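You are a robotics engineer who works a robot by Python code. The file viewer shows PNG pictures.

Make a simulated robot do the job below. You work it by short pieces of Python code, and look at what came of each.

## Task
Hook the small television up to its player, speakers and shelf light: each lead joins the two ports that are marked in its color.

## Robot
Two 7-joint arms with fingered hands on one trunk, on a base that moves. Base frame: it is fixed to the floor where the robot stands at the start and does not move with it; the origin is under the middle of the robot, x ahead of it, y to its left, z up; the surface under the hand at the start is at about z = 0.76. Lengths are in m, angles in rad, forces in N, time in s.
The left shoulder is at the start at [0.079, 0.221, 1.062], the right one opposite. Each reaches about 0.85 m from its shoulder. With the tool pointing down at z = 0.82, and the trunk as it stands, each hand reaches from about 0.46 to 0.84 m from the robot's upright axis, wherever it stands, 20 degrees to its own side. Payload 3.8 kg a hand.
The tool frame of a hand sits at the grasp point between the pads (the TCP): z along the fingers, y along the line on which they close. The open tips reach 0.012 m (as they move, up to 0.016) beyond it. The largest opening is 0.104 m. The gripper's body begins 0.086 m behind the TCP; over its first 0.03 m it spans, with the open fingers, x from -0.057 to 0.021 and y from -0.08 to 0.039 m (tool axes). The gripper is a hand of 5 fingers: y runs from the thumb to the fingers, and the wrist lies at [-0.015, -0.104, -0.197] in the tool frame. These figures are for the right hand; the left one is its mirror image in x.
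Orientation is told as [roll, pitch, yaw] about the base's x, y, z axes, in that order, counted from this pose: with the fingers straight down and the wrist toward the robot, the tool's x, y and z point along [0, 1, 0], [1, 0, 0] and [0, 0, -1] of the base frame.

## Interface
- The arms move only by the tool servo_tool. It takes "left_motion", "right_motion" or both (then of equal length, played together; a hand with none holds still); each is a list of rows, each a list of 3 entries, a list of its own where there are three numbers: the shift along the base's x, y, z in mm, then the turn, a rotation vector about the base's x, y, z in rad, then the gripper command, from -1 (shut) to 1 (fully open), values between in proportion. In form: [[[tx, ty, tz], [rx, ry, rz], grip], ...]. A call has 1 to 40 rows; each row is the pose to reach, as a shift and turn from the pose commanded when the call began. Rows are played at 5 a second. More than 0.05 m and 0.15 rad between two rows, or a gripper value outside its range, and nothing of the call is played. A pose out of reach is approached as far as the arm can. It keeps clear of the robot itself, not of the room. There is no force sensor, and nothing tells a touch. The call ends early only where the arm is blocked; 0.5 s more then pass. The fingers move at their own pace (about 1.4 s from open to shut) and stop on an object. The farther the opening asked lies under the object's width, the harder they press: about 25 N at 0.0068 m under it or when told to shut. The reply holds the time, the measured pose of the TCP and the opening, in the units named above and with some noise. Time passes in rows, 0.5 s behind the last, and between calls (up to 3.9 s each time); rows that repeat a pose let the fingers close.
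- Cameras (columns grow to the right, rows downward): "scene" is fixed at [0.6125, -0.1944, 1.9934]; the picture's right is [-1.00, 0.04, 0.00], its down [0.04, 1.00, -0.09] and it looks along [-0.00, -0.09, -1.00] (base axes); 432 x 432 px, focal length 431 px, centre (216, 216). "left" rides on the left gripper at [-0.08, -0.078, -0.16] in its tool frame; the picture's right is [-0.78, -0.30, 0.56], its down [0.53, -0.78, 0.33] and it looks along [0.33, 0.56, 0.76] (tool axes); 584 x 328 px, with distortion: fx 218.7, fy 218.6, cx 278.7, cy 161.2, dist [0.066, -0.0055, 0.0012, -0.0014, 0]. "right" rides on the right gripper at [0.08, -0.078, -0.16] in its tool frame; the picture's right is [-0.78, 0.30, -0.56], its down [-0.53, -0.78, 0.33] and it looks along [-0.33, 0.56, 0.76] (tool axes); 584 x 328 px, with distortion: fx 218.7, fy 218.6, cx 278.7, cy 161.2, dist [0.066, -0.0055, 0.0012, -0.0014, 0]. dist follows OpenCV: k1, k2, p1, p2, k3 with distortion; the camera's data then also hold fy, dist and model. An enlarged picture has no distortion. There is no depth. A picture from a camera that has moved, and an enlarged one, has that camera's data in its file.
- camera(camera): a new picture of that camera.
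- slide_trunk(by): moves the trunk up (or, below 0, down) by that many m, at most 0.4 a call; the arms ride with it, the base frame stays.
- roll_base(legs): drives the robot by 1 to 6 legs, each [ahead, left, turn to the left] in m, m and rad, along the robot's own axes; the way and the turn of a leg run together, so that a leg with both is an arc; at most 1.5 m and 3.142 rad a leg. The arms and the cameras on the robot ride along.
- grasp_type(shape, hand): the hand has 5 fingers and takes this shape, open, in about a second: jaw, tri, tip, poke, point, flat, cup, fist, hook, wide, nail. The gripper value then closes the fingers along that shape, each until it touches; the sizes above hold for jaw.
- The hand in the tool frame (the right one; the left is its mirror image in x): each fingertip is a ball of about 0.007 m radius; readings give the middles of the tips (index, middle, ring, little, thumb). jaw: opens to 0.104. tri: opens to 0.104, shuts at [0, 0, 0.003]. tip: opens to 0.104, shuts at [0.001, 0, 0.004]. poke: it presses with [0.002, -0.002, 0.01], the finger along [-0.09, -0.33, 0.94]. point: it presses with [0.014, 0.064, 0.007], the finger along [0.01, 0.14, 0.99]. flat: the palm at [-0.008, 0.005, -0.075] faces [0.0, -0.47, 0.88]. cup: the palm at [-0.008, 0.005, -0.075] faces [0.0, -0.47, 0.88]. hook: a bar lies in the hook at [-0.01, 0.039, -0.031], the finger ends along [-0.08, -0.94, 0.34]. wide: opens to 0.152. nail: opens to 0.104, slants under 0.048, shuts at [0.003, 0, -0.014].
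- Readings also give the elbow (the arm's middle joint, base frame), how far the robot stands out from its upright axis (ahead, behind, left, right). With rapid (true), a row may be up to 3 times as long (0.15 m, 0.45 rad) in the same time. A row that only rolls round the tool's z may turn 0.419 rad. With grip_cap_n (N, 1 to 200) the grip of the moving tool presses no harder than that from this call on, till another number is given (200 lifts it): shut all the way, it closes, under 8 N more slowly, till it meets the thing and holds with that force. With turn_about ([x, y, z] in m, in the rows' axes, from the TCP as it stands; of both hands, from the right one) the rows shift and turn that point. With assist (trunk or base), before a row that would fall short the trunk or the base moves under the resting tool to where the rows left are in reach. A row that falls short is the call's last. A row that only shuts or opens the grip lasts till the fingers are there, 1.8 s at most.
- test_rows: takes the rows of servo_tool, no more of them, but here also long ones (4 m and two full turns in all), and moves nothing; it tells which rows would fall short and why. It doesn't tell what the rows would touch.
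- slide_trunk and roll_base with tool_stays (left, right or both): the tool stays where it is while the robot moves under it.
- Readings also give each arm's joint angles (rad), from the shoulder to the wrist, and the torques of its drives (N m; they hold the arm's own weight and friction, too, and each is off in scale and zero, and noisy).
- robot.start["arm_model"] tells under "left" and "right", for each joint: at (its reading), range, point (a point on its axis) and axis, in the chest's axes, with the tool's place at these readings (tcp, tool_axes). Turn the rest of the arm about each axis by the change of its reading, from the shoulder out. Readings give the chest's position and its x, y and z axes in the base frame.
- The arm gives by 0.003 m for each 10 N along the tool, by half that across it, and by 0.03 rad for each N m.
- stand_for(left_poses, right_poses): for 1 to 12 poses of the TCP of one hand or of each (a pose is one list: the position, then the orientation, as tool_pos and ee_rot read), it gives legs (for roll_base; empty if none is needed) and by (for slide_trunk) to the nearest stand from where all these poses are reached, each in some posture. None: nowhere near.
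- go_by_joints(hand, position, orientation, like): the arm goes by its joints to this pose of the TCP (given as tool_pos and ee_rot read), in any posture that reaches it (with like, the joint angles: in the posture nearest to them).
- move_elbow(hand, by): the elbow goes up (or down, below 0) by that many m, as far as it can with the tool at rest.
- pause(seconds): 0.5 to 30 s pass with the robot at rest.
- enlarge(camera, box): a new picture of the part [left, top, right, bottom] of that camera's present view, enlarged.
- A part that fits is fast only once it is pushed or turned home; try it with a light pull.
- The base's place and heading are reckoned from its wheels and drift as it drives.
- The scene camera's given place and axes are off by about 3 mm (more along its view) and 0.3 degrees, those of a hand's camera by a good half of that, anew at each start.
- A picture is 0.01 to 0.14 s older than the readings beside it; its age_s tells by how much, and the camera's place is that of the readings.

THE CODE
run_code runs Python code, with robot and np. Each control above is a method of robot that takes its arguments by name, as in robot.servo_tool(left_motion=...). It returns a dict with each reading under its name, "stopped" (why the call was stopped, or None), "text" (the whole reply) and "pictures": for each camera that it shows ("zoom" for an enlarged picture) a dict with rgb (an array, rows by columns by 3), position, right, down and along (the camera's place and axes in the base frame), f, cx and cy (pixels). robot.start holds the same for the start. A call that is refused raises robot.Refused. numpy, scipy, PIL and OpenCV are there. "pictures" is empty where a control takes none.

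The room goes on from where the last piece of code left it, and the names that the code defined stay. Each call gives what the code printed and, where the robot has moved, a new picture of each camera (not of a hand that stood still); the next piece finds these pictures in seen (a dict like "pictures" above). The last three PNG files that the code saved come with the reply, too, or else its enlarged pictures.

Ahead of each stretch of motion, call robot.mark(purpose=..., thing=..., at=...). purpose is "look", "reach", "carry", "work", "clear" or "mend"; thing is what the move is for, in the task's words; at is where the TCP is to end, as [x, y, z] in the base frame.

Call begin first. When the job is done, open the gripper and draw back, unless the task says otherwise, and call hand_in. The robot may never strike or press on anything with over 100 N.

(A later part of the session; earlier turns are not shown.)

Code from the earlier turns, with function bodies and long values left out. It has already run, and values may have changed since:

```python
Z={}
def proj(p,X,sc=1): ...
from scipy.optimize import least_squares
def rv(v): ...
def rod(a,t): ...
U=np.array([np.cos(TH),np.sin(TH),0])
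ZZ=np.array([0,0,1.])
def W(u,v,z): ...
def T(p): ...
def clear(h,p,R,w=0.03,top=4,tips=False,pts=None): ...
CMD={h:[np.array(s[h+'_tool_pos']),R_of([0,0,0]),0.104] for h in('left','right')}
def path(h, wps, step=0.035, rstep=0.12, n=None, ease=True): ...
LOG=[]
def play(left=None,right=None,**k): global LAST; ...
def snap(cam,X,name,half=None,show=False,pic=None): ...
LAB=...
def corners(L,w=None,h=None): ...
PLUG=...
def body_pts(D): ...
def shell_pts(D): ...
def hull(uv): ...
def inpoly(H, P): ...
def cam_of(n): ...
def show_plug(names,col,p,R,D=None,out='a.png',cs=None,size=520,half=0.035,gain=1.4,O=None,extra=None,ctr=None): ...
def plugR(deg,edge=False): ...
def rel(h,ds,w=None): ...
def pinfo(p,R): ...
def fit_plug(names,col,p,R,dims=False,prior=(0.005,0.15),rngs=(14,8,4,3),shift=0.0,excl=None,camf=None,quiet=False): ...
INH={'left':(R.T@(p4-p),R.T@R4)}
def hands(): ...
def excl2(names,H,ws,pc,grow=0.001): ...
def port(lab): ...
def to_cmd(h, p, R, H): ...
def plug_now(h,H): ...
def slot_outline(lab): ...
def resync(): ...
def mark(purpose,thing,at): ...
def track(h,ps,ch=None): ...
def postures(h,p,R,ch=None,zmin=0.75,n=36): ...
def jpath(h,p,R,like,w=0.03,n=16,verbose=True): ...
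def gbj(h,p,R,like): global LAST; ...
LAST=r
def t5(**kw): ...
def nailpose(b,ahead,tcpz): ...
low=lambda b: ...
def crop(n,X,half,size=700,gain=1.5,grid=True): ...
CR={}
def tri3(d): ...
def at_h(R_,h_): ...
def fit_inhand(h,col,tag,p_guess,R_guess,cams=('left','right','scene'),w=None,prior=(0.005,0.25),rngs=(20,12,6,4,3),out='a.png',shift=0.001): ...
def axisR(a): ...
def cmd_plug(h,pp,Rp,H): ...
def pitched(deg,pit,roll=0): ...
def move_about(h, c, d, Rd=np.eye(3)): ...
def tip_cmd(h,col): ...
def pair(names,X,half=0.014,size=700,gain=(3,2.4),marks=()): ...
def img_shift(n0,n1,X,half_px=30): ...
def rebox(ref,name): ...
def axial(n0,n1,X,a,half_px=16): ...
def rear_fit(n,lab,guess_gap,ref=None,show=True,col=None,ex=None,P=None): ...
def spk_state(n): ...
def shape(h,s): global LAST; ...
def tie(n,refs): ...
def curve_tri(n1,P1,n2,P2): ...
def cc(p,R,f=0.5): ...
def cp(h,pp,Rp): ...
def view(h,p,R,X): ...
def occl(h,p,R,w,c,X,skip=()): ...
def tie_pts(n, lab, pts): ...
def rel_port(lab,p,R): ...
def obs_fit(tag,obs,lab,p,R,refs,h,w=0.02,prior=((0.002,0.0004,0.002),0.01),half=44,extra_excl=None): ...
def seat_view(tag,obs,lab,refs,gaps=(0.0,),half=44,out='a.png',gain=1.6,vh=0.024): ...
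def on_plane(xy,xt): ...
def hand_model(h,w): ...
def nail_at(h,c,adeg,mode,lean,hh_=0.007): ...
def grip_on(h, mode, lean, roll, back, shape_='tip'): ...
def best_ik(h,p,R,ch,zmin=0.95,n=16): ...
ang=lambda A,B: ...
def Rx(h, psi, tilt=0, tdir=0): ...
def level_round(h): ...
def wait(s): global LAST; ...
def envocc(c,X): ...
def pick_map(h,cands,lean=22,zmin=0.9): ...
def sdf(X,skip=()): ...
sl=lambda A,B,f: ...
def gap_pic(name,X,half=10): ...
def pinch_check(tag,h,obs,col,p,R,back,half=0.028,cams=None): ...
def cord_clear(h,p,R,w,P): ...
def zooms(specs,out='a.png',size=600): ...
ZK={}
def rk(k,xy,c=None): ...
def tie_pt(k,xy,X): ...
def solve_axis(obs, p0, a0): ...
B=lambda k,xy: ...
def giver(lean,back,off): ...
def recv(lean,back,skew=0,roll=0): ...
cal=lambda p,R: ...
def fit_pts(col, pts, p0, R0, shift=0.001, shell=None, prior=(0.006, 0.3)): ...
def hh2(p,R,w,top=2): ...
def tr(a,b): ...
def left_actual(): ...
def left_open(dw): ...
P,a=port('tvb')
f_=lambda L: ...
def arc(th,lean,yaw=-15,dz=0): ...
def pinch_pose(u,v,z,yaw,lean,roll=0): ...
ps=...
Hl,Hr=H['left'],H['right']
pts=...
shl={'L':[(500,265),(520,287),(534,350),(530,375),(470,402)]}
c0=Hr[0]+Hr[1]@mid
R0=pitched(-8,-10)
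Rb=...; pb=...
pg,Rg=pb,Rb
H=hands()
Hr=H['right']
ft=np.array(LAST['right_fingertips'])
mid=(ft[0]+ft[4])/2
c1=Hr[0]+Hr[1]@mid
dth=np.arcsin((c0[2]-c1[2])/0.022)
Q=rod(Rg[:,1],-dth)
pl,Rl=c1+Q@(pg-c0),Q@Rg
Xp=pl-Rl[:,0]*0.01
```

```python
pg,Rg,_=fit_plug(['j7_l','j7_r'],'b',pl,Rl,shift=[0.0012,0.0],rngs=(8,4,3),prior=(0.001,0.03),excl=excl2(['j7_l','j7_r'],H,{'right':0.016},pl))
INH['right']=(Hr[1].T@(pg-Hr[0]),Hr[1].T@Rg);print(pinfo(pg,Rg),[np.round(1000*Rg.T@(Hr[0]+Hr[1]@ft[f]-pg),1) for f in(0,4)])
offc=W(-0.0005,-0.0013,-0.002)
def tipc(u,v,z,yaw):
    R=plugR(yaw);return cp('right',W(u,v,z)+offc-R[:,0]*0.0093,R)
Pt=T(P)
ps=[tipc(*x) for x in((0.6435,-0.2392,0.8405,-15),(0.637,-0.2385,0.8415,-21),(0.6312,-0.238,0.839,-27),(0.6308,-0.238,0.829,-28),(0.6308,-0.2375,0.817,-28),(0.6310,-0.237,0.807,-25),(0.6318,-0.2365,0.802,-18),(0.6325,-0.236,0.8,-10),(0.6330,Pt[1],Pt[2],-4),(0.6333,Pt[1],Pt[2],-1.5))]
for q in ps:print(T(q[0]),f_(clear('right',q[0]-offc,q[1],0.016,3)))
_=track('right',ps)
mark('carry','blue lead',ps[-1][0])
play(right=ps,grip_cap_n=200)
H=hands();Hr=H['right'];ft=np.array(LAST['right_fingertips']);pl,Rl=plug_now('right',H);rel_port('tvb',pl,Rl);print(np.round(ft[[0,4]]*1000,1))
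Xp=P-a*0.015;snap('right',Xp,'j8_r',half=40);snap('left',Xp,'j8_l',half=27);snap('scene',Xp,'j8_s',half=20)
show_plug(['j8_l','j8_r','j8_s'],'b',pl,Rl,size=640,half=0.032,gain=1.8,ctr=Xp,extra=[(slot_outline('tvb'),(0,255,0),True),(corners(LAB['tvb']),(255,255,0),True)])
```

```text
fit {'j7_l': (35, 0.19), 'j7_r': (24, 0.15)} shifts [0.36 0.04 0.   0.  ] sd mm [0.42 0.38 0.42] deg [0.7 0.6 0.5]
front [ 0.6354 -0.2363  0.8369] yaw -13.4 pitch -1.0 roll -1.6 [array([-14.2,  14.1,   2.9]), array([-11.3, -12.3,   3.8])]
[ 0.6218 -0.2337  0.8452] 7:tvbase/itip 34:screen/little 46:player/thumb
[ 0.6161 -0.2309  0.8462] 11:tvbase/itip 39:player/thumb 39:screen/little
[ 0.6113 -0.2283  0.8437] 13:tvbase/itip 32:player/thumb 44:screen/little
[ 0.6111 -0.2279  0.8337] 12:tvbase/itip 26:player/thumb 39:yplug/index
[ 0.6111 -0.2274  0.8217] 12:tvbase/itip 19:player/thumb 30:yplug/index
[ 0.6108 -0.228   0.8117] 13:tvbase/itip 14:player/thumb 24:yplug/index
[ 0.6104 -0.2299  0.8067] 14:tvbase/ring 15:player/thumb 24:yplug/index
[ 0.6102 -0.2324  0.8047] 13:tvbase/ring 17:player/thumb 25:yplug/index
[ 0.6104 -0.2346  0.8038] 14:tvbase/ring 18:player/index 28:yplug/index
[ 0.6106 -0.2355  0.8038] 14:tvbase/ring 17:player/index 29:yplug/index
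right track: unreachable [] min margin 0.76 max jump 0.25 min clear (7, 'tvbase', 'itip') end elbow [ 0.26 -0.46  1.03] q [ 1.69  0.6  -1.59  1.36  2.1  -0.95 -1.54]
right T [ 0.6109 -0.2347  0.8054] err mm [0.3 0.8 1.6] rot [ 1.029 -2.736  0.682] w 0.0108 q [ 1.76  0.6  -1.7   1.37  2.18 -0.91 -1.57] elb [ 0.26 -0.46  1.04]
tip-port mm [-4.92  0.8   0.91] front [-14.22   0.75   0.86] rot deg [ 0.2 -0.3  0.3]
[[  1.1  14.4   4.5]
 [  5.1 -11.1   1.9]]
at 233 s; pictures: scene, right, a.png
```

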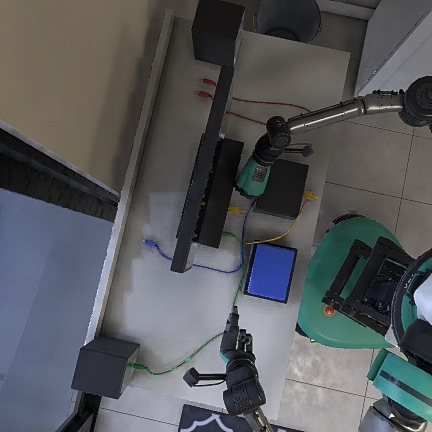

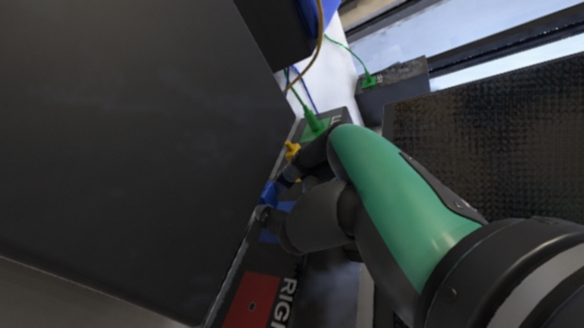

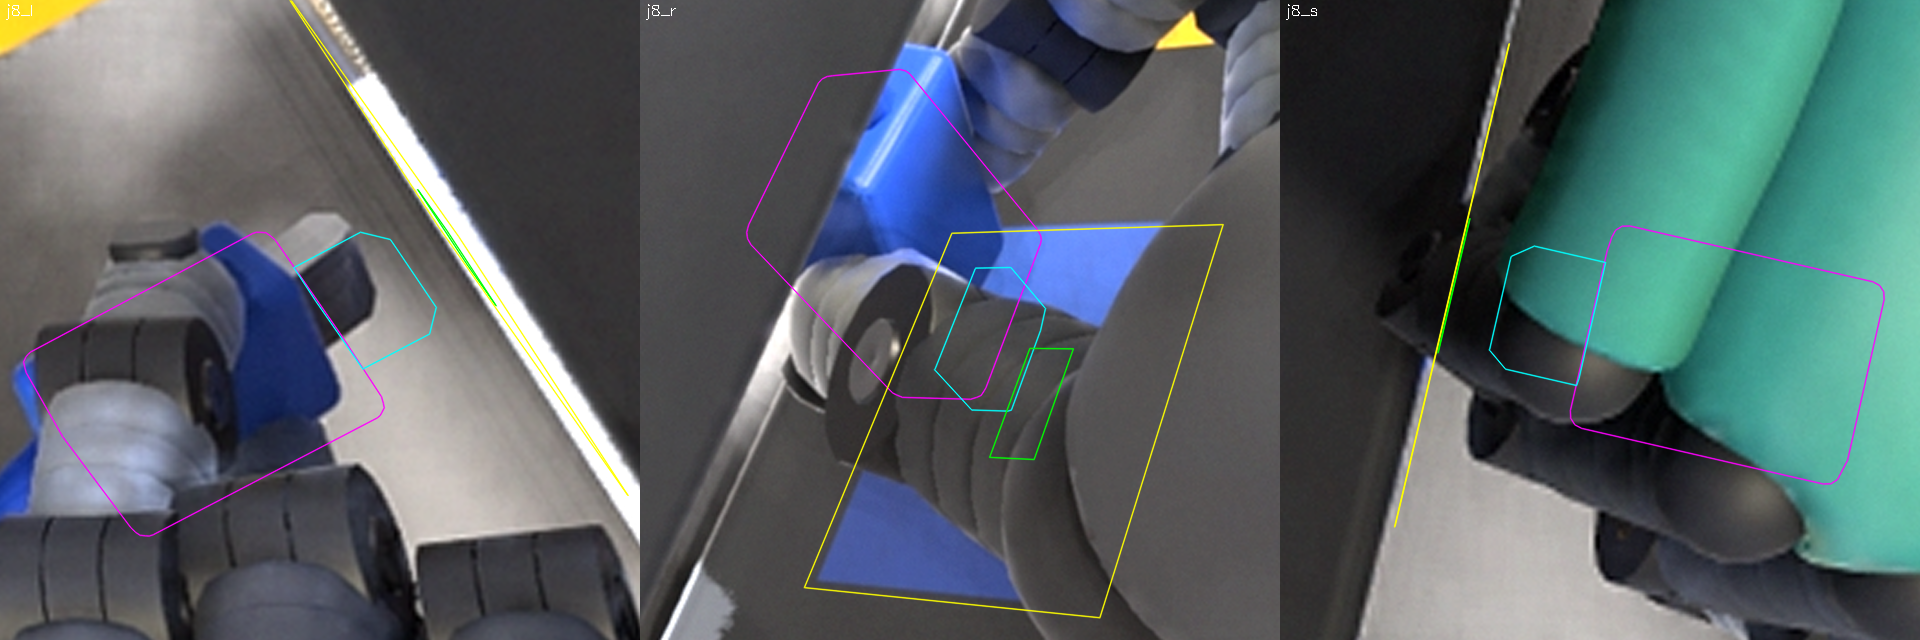

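```python
snap('left',Xp,'j8_lw',half=60);snap('scene',Xp,'j8_sw',half=50)
snap('right',Xp,'j9_r',half=40);snap('left',Xp,'j9_l',half=27);H=hands();Hr=H['right']
zooms({'LW':('j8_lw',Xp,0.10,1.6),'SW':('j8_sw',Xp,0.12,1.6)},size=800,out='b.png')
zooms({'L':('j9_l',Xp,0.036,1.8),'R':('j9_r',Xp,0.036,1.8)},size=800)
```

```text
at 233 s; pictures: b.png, a.png
```

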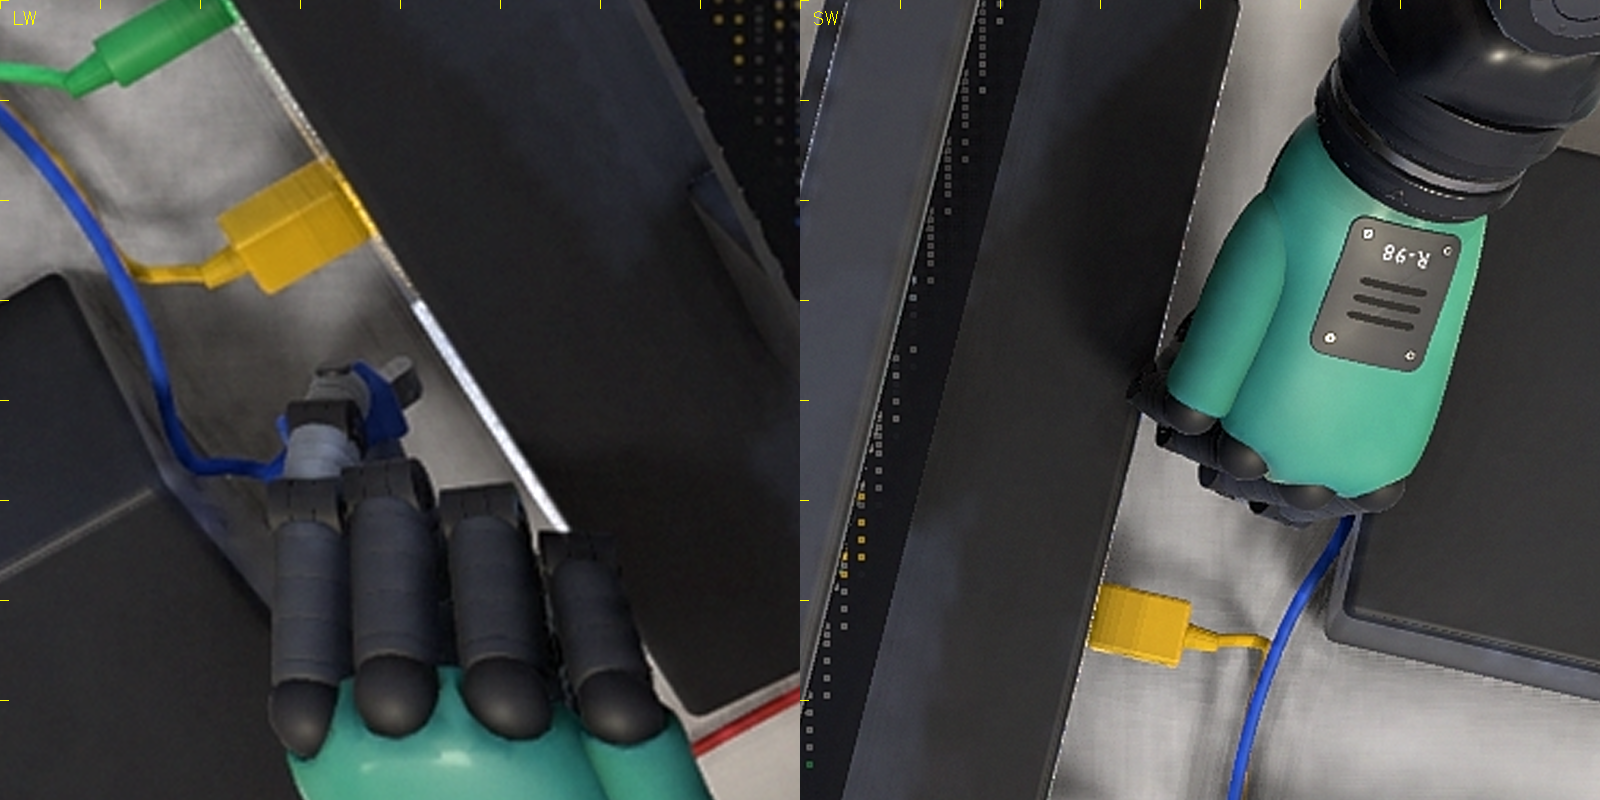

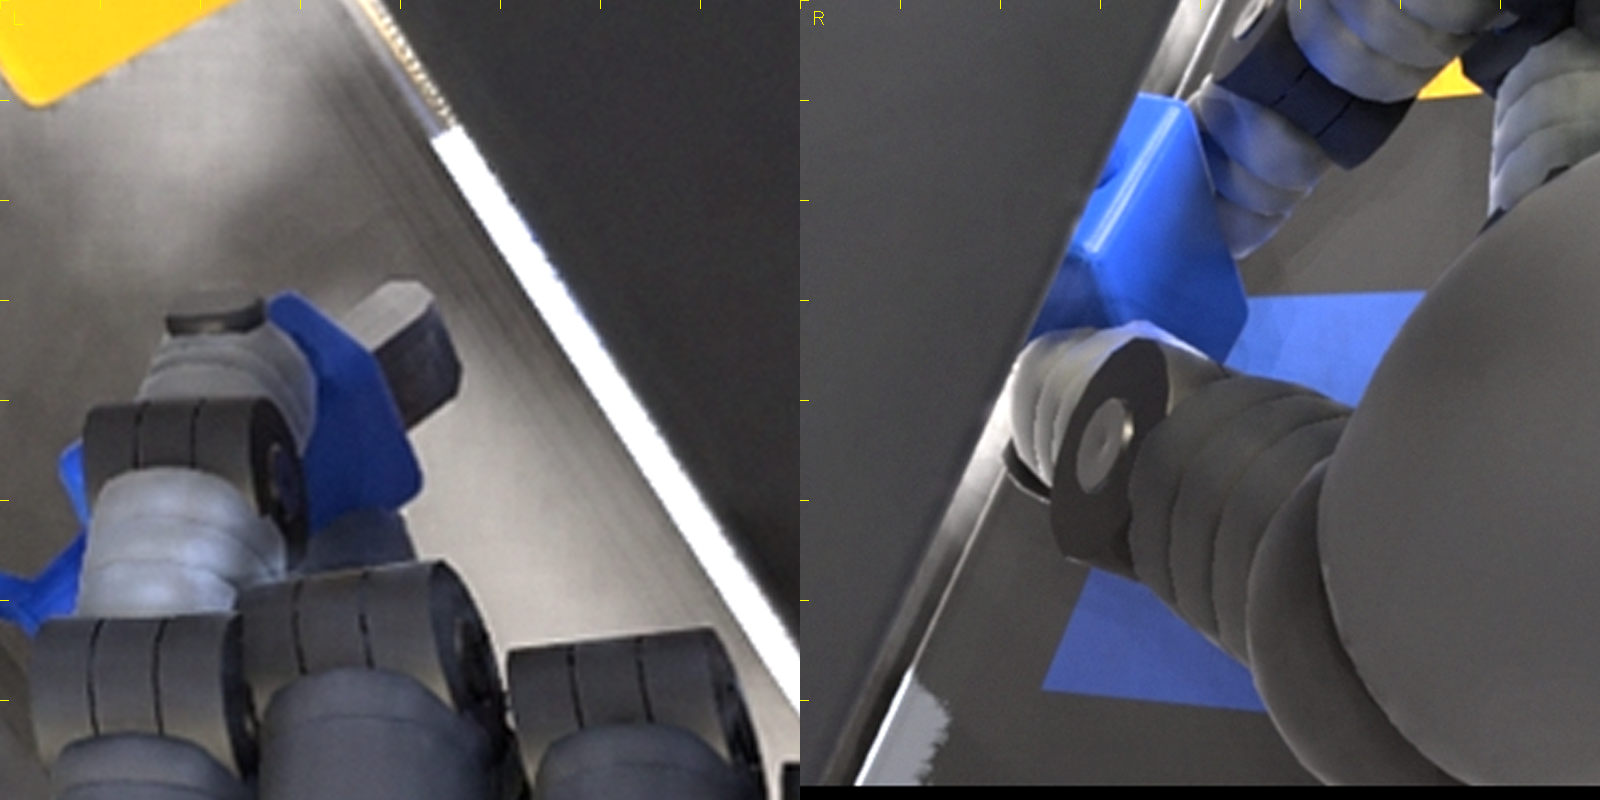

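```python
for k,d in(('tvg',1.7),('tvy',1.23),('tvb',0.77),('tvr',0.3)):
    LAB[k]['c']=LAB[k]['c']+U*d/1000;LAB[k]['yaw']-=0.385
P,a=port('tvb');Rp=plugR(LAB['tvb']['yaw'])
def tie_plug(n,lab,gap=0.0):
    Py,ay=port(lab);Ry=plugR(LAB[lab]['yaw'])
    fit_plug([n],LAB[lab]['col'],Py-ay*gap,Ry,prior=(1e-5,1e-4),shift=0.004,rngs=(12,6,4,3));return fit_plug.cs[n]
Xm=(P+port('tvy')[0])/2-a*0.012
snap('left',Xm,'j9_lw',half=30);cL=tie_plug('j9_lw','tvy')
snap('right',P-a*0.01-np.cross(ZZ,a)*0.03,'j9_rw',half=75)
cR=tie('j9_rw',[('tvb',(1,2,3)),('tvr',(0,2,3))])
Py,ay=port('tvy')
show_plug(['j9_lw'],'y',Py,plugR(LAB['tvy']['yaw']),cs={'j9_lw':cL},size=800,half=0.07,ctr=Xm,out='b.png',gain=1.6,extra=[(slot_outline('tvb'),(0,255,0),True)])
show_plug(['j9_rw'],'b',pl,Rl,cs={'j9_rw':cR},size=800,half=0.07,ctr=P-np.cross(ZZ,a)*0.03,gain=1.8,extra=[(corners(LAB[k]),(255,255,0),True) for k in('tvb','tvr')])
print([ (n,Z[n]['f'],Z[n]['rgb'].shape) for n in('j9_lw','j9_l','j9_rw','j9_r')])
```

```text
fit {'j9_lw': (69, 0.27)} shifts [ 1.8 -0.4] sd mm [0.01 0.01 0.01] deg [0. 0. 0.]
j9_rw tie px [-3.3902 -3.3102] [ 0.3 12.  -1.1  6.2 -5.4  0.7]
[('j9_lw', 1197.9, (327, 584, 3)), ('j9_l', 1332.9, (327, 584, 3)), ('j9_rw', 489.9, (327, 584, 3)), ('j9_r', 905.1, (327, 584, 3))]
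at 233 s; pictures: b.png, a.png
```

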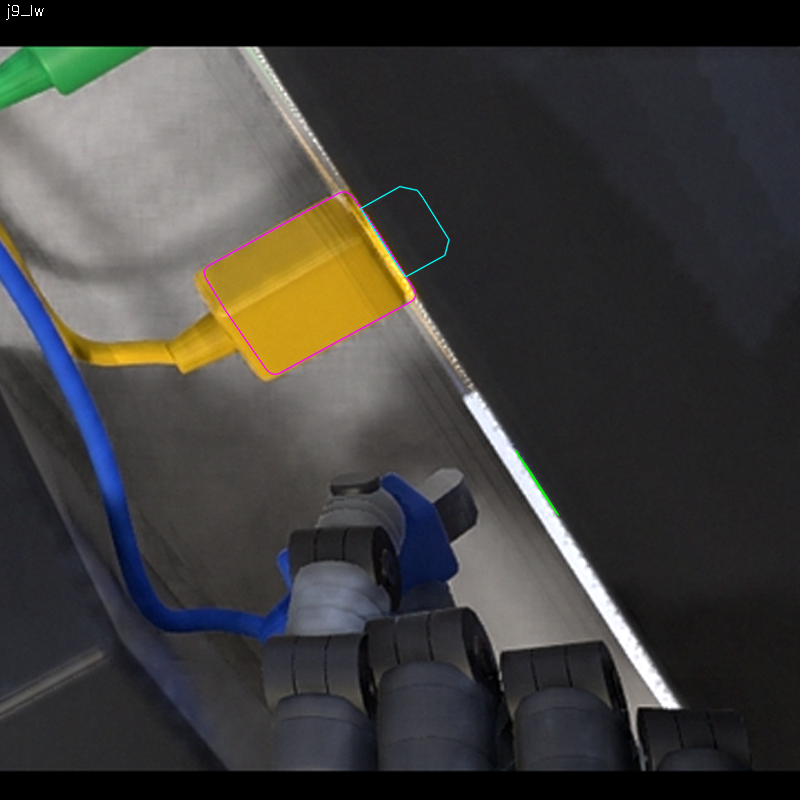

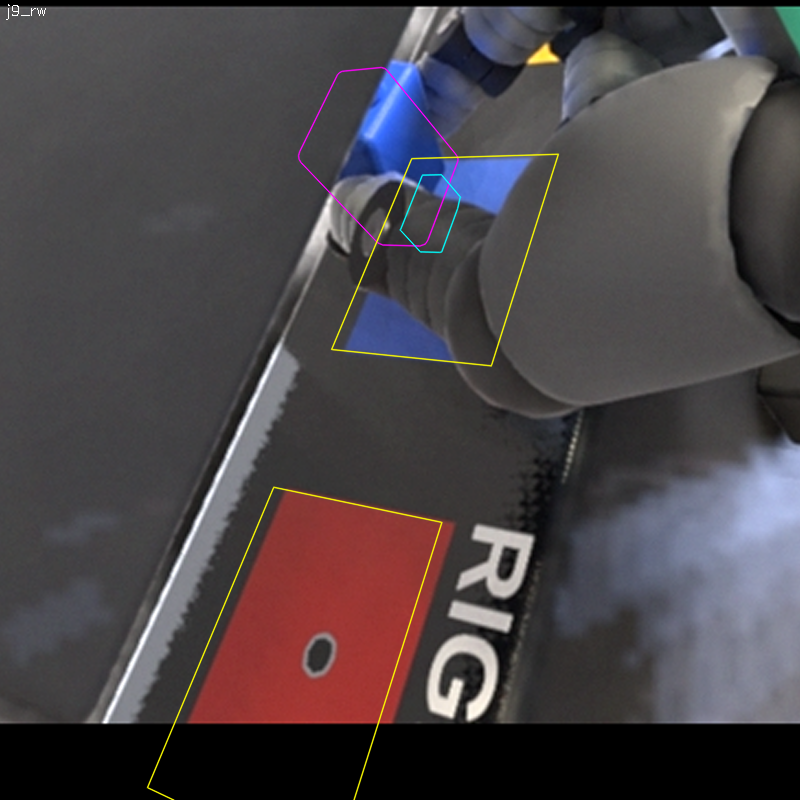

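```python
zooms({'Y':('j9_lw',Py-ay*0.014,0.03,1.6),'L':('j9_lw',Xp,0.03,1.9)},size=800)
```

```text
at 233 s; pictures: a.png
```

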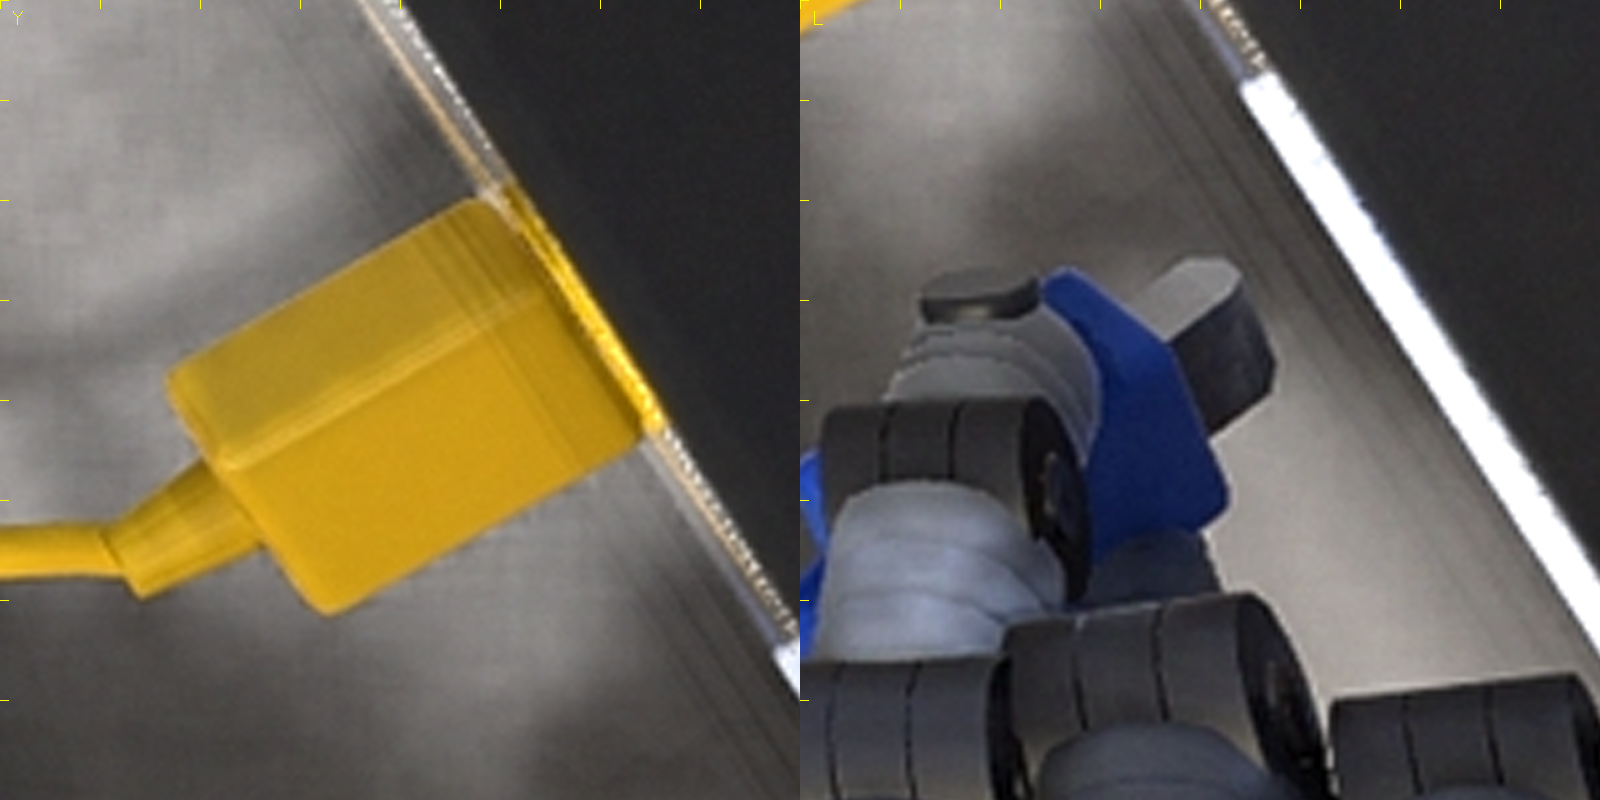

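```python
def tie_body(k,lab,pts):
    c=cam_of(ZK[k]);Py,ay=port(lab);X=body_pts(PLUG[LAB[lab]['col']])@plugR(LAB[lab]['yaw']).T+Py;UV=np.array([CR[k][1](*x) for x in pts]);Hh=hull(proj(c,X))
    o=least_squares(lambda s:inpoly(Hh+s,UV),np.array([0.01,0.01]),diff_step=1e-2,x_scale=1);c['cx']+=o.x[0];c['cy']+=o.x[1];print(k,'tie px',np.round(o.x,2),np.round(o.fun,1));return c
def tie_edges(k,items,c=None):
    # items: (label, edge index, crop point on that edge)
    c=cam_of(ZK[k]);A=[];b=[]
    for lb,e,x in items:
        uv=proj(c,corners(LAB[lb]));d=uv[(e+1)%4]-uv[e];nn=np.array([-d[1],d[0]])/np.linalg.norm(d);A.append(nn);b.append((CR[k][1](*x)-uv[e])@nn)
    sh=np.linalg.lstsq(np.array(A),np.array(b),rcond=None)[0];c['cx']+=sh[0];c['cy']+=sh[1];print(k,'tie px',np.round(sh,2),np.round(np.array(A)@sh-b,1));return c
def fit_pts2(col,pts,p0,R0,cams,shell=None,prior=(0.004,0.2),extra=None,sig=0.7):
    ks=list(pts);D=PLUG[col]
    UV={k:np.array([CR[k][1](*x) for x in pts[k]]) for k in ks};US={k:np.array([CR[k][1](*x) for x in v]) for k,v in (shell or {}).items()}
    un=lambda x:(p0+x[:3]*prior[0],R0@rv(x[3:6]*prior[1]))
    def res(x):
        p,R=un(x);r=[inpoly(hull(proj(cams[k],body_pts(D)@R.T+p)),UV[k])/sig for k in ks]+[inpoly(hull(proj(cams[k],shell_pts(D)@R.T+p)),US[k])/sig for k in US]
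        return np.r_[np.concatenate(r),extra(p,R) if extra else [],x]
    o=least_squares(res,np.zeros(6),jac=lambda x:np.array([(res(x+1e-4*e)-res(x-1e-4*e))/2e-4 for e in np.eye(6)]).T)
    sd=np.sqrt(np.diag(np.linalg.inv(o.jac.T@o.jac)));print('res',np.round(o.fun[:-6],1),'sd',np.round(sd[:3]*prior[0]*1000,2),np.round(np.degrees(sd[3:]*prior[1]),1));return un(o.x)
cL=tie_body('Y','tvy',[(200,355),(300,300),(400,240),(460,205),(175,405),(195,440),(275,560),(305,600),(360,600),(450,548),(550,492),(620,451)])
zooms({'R':('j9_r',Xp,0.036,1.8)},size=800,out='b.png')
cR=tie_edges('R',[('tvb',3,(470,297)),('tvb',3,(610,291)),('tvb',1,(260,690)),('tvb',1,(450,709)),('tvb',2,(250,670)),('tvb',2,(283,585))])
pts={'L':[(243,277),(268,267),(300,285),(345,320),(368,345),(395,405),(412,450),(429,495),(422,517),(400,529),(0,465)],'R':[(345,93),(382,98),(392,108),(420,210),(448,305),(445,325),(427,360)]}
shl={'L':[(335,298),(385,258),(425,258),(442,278),(460,318),(477,360),(470,395),(440,417),(415,433)]}
pb,Rb=fit_pts2('b',pts,pl,Rl,{'L':cL,'R':cR},shell=shl)
rel_port('tvb',pb,Rb);print([np.round(1000*Rb.T@(Hr[0]+Hr[1]@ft[f]-pb),1) for f in(0,4)])
show_plug(['j9_lw','j9_r'],'b',pb,Rb,cs={'j9_lw':cL,'j9_r':cR},size=800,half=0.032,gain=1.8,ctr=Xp,extra=[(slot_outline('tvb'),(0,255,0),True),(corners(LAB['tvb']),(255,255,0),True)])
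```

```text
Y tie px [0.24 1.65] [-0.4 -0.5  0.2  0.5 -0.2  0.1  0.2 -0.2  0.6  0.1 -0.2 -0.7]
R tie px [ 4.34 -4.58] [-0.8 -0.1 -0.3 -0.5 -0.4  0.6]
res [ 0.8  0.2  0.4  0.6 -0.2  0.  -0.4 -0.4  0.7 -0.3 -0.7 -0.   0.3  0.  -0.6  0.2  0.1  0.1 -0.9 -0.3  0.7 -0.7 -0.2  0.3  0.2  0.  -0.6] sd [0.1  0.14 0.11] [0.8 0.4 0.6]
tip-port mm [-8.6  -2.03 -7.1 ] front [-17.43  -0.78  -4.48] rot deg [-0.1 16.4 -7.8]
[array([-15.4,  14.9,   3.9]), array([-13.8, -11. ,   4.1])]
at 233 s; pictures: b.png, a.png
```

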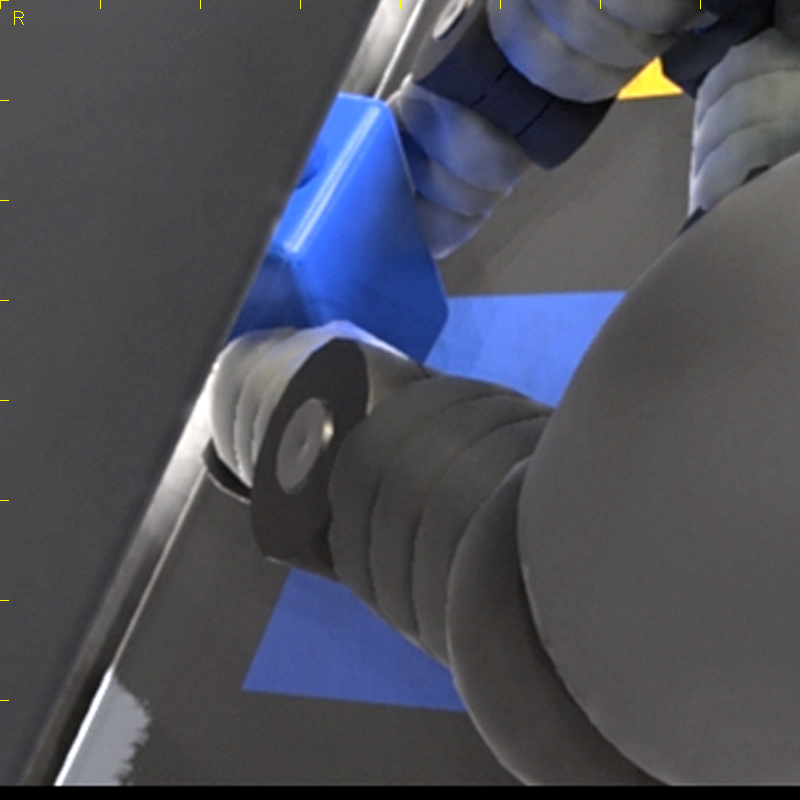

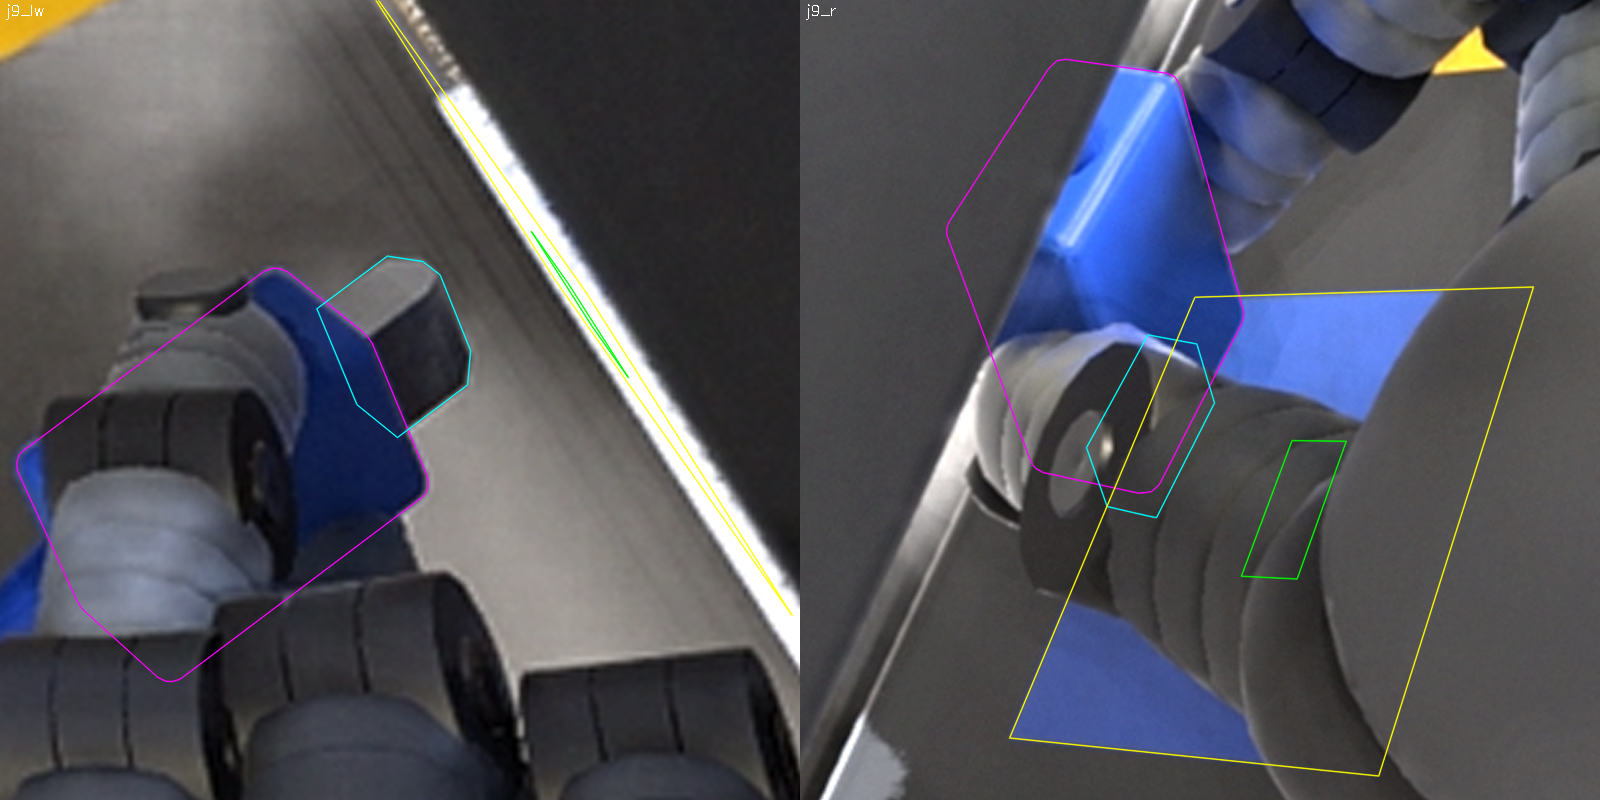

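```python
def correct(h,p,R,tipT,Rt,H,sl_=0.0093,w=0.0):
    tip=p+R[:,0]*sl_;c=tip+CMD[h][0]-H[h][0];q=move_about(h,c,tipT-tip,Rt@R.T);return (q[0],q[1],w)
Rt=Rp@rod(np.array([0,1.,0]),np.radians(8))
q=correct('right',pb,Rb,P-a*0.0022,Rt,H)
ph=q[0]-CMD['right'][0]+Hr[0];print(f_(clear('right',ph,q[1],0.016,4)),np.round(Rp.T@q[1],2),np.round(1000*T(q[0]-CMD['right'][0]),1))
ps=path('right',[q],n=4)
play(right=ps)
def look_b(tag,gap=0.012):
    global H,Hr,ft
    H=hands();Hr=H['right'];ft=np.array(LAST['right_fingertips']);print(np.round(ft[[0,4]]*1000,1))
    snap('left',Xm,tag+'_l',half=30);snap('right',Xp,tag+'_r',half=40)
    zooms({'Y':(tag+'_l',Py-ay*0.014,0.03,1.6)},size=800,out='c.png')
    zooms({'L':(tag+'_l',Xp,0.03,1.9),'R':(tag+'_r',Xp,0.036,1.8)},size=800)
    print('left img shift vs j9',img_shift('j9_lw',tag+'_l',Py-ay*0.014,40))
look_b('k1')
```

```text
11:tvbase/ttip 12:player/index 32:yplug/index 48:table/index [[-0.85 -0.24  0.48]
 [-0.2   0.97  0.13]
 [-0.49  0.01 -0.87]] [ 4.2 -1.1  4.1]
right T [ 0.613  -0.2364  0.8088] err mm [-1.7  0.2  0.9] rot [ 1.269 -2.549  0.922] w 0.0107 q [ 1.71  0.63 -1.62  1.38  2.19 -0.92 -1.78] elb [ 0.25 -0.47  1.03]
[[  0.8  13.4   4. ]
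 [ -2.8 -10.9   1.9]]
left img shift vs j9 (array([ 0.21,  0.05, -0.07]), 0.992)
at 234 s; pictures: scene, right, c.png, a.png
```

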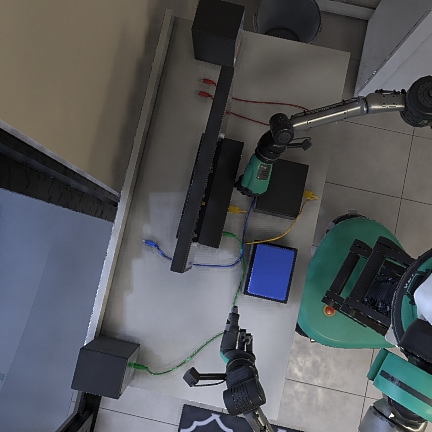

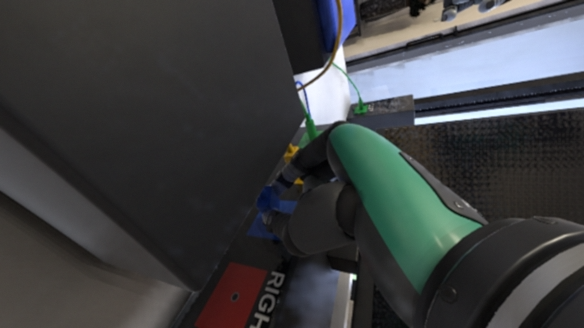

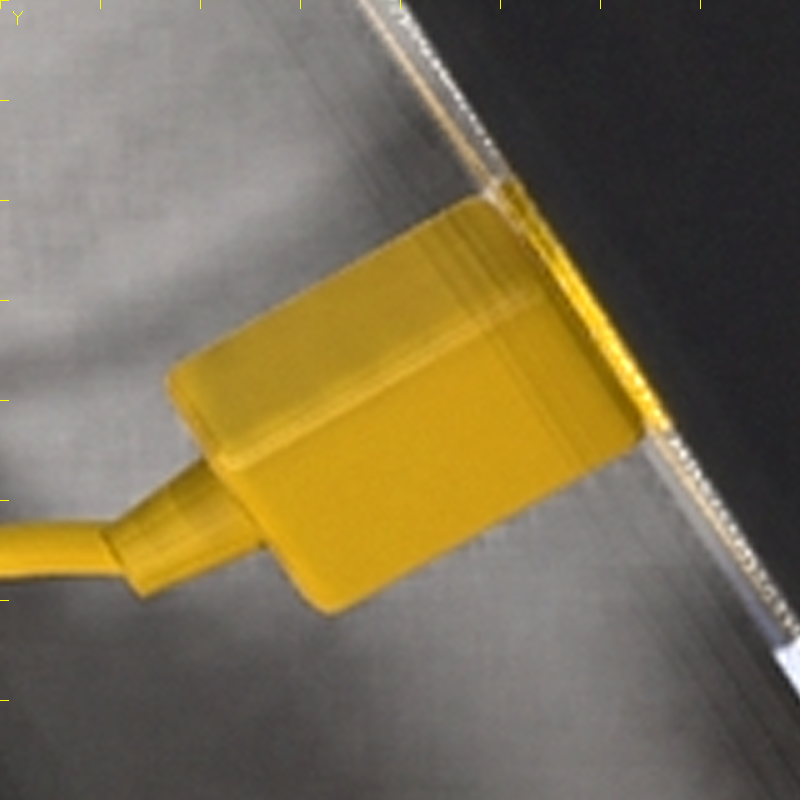

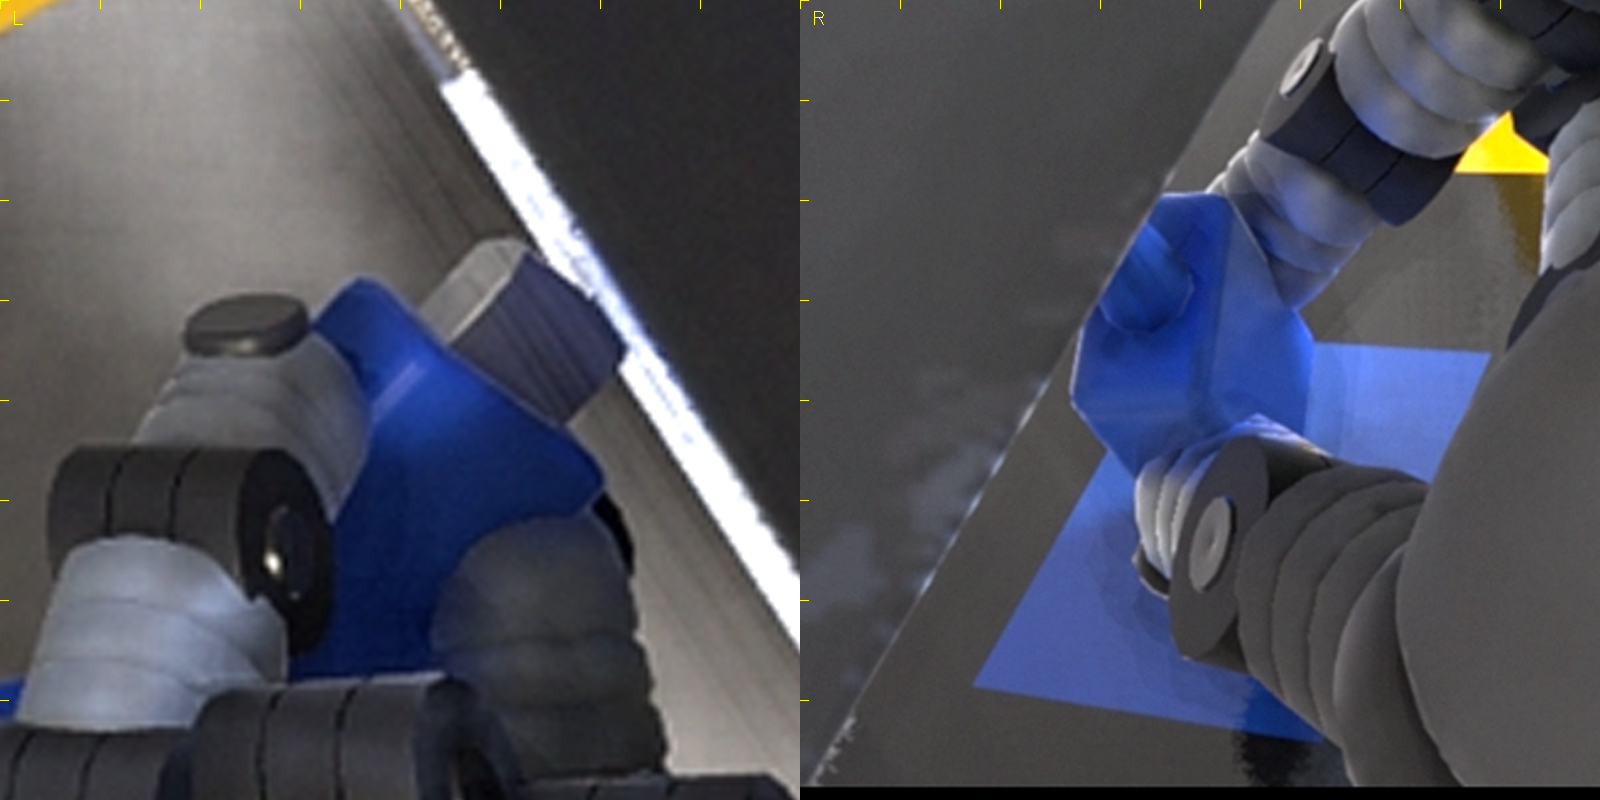

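```python
cL=tie_body('Y','tvy',[(200,354),(300,299),(400,239),(460,204),(175,405),(195,440),(275,560),(305,600),(360,600),(450,548),(550,492),(620,451)])
cR=tie_edges('R',[('tvb',3,(530,343)),('tvb',3,(680,351)),('tvb',1,(190,687)),('tvb',1,(420,725)),('tvb',2,(185,665)),('tvb',2,(290,480))])
pts={'L':[(312,320),(340,290),(362,277),(385,287),(420,322),(565,430),(595,462),(606,485),(590,510)],'R':[(365,194),(420,193),(435,205),(470,270),(511,335),(511,370),(507,420),(271,395),(278,350),(285,322),(300,435),(330,472)]}
shl={'L':[(420,305),(470,247),(500,238),(522,241),(560,272),(600,303),(628,350),(618,375),(590,402),(568,423)]}
p0=P-a*0.0115;R0=Rp@rod(ZZ,0.15)@rod(np.array([0,1.,0]),0.2)@rod(np.array([1.,0,0]),-0.3)
pb,Rb=fit_pts2('b',pts,p0,R0,{'L':cL,'R':cR},shell=shl,prior=(0.005,0.4))
rel_port('tvb',pb,Rb);print([np.round(1000*Rb.T@(Hr[0]+Hr[1]@ft[f]-pb),1) for f in(0,4)],pinfo(pb,Rb))
show_plug(['k1_l','k1_r'],'b',pb,Rb,cs={'k1_l':cL,'k1_r':cR},size=800,half=0.032,gain=1.8,ctr=Xp,extra=[(slot_outline('tvb'),(0,255,0),True),(corners(LAB['tvb']),(255,255,0),True)])
for r in LOG[:60]:
    if r['right_shape']=='tip' and r['right_width']<0.016 or r['left_shape']=='tip' and r['left_width']<0.016:
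        print(round(r['clock'],1),np.round(np.array(r['left_fingertips'])[[0,4]].ravel()*1000,1),r['left_width'],'|',np.round(np.array(r['right_fingertips'])[[0,4]].ravel()*1000,1),r['right_width'])
```

```text
Y tie px [0.19 1.57] [-0.3 -0.4  0.3  0.6 -0.2  0.1  0.2 -0.2  0.7  0.2 -0.1 -0.6]
R tie px [-0.64 -0.67] [-0.2  0.2 -0.1  0.1 -0.2  0.2]
res [ 0.5  0.6  0.3  0.2 -1.9  0.   0.3  1.   1.7  0.3  0.1  1.2 -0.8  0.1 -0.   1.   0.5  0.7 -0.3  0.3  0.4  0.6  1.6  1.3  0.4 -0.2 -0.5  0.4  0.8  0.4  0.1] sd [0.09 0.12 0.09] [0.7 0.4 0.4]
tip-port mm [-0.3   4.09  0.65] front [-9.13  1.52  2.02] rot deg [-11.1   7.   16.9]
[array([-14. ,  13.3,   4.5]), array([-13.3, -11.3,   3.7])] front [ 0.6282 -0.234   0.8012] yaw 14.3 pitch -8.5 roll -10.0
16.2 [-1.3 10.8  4.3 -0.1 -9.3  2.8] 0.0061 | [  0.   22.1   3.4   0.2 -22.7   3.6] 0.0285
20.5 [-1.3 10.8  4.3 -0.9 -8.4  3.8] 0.0061 | [ -0.2  23.9   4.4   0.5 -23.8   3.4] 0.0323
22.2 [-1.3 10.8  4.3 -0.9 -8.4  3.8] 0.0061 | [ -0.2  23.9   4.4   0.5 -23.8   3.4] 0.0323
23.7 [-1.3 10.8  4.3 -0.9 -8.4  3.8] 0.006 | [  0.1  14.4   3.9  -0.2 -14.3   2.4] 0.0115
25.9 [  0.9  21.2   4.2  -0.3 -21.2   3. ] 0.0252 | [  0.1  14.4   3.9  -0.2 -14.3   2.4] 0.0115
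30.0 [  0.9  21.2   4.2  -0.3 -21.2   3. ] 0.0252 | [  0.1  14.4   3.9  -0.2 -14.3   2.4] 0.0115
31.4 [  0.9  21.2   4.2  -0.3 -21.2   3. ] 0.0252 | [  0.1  14.4   3.9  -0.2 -14.3   2.4] 0.0115
32.7 [  0.9  21.2   4.2  -0.3 -21.2   3. ] 0.0252 | [  0.1  14.4   3.9   0.4 -13.5   3.1] 0.0115
33.7 [  0.9  21.2   4.2  -0.3 -21.2   3. ] 0.0252 | [  0.1  14.4   3.9   2.6 -14.    1.8] 0.0115
34.8 [  0.9  21.2   4.2  -0.3 -21.2   3. ] 0.0252 | [  0.1  14.4   3.9   2.6 -14.    1.8] 0.0115
35.4 [  0.9  21.2   4.2  -0.3 -21.2   3. ] 0.0252 | [  0.9  14.2   3.7   0.4 -13.8   2.1] 0.0114
36.3 [  0.9  21.2   4.2  -0.3 -21.2   3. ] 0.0252 | [  0.9  14.2   3.7  -1.1 -13.7   2.1] 0.0114
51.6 [ -0.5  11.5   5.2  -0.4 -13.4   3.8] 0.0061 | [ -0.2  23.2   3.9   0.2 -24.5   3.4] 0.0334
52.7 [-2.6 -1.5  1.9  7.3  0.   0.9] 0.0 | [ -0.2  23.2   3.9   0.2 -24.5   3.4] 0.0334
86.0 [ -0.3  12.6   3.7   2.4 -15.9   2.6] 0.0106 | [ -0.2  23.2   3.9   0.2 -24.5   3.4] 0.0334
90.3 [ -0.3  12.6   3.7   2.4 -15.9   2.6] 0.0103 | [ -0.2  23.2   3.9   0.2 -24.5   3.4] 0.0334
92.7 [ -0.3  12.6   3.7   2.4 -15.9   2.6] 0.0103 | [ -0.2  23.2   3.9   0.2 -24.5   3.4] 0.0334
93.8 [ -0.3  12.6   3.7   2.4 -15.9   2.6] 0.0103 | [ -0.2  23.2   3.9   0.2 -24.5   3.4] 0.0334
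95.0 [ -0.3  12.6   3.7  -0.6 -15.8   3.6] 0.0103 | [ -0.2  23.2   3.9   0.2 -24.5   3.4] 0.0334
95.5 [ -0.3  12.6   3.7   0.1 -16.4   3.4] 0.0104 | [ -0.2  23.2   3.9   0.2 -24.5   3.4] 0.0334
96.8 [ -0.3  12.6   3.7   0.1 -16.4   3.4] 0.0104 | [  0.1  22.1   3.8  -0.9 -24.5   2.9] 0.0339
97.7 [ -0.3  12.6   3.7   0.1 -16.4   3.4] 0.0104 | [ -0.4  23.2   4.5  -1.  -23.6   2.7] 0.0323
99.0 [ -0.3  12.6   3.7   3.4 -16.1   3. ] 0.0099 | [ -0.4  23.2   4.5   0.2 -24.7   3.2] 0.0339
120.2 [ -4.    8.6 -12.9  -3.4 -12.8 -15.1] 0.006 | [  1.1   8.2   3.5   0.2 -11.3   3.1] 0.0046
121.2 [ -4.    8.6 -12.9  -3.4 -12.8 -15.1] 0.006 | [  1.1   8.2   3.5   0.2 -11.3   3.1] 0.0045
123.7 [ -2.8  20.  -13.3  -3.  -19.1 -15.4] 0.0241 | [ 1.5  1.8  3.9 -5.7 -3.6  3. ] 0.0
at 234 s; pictures: a.png
```

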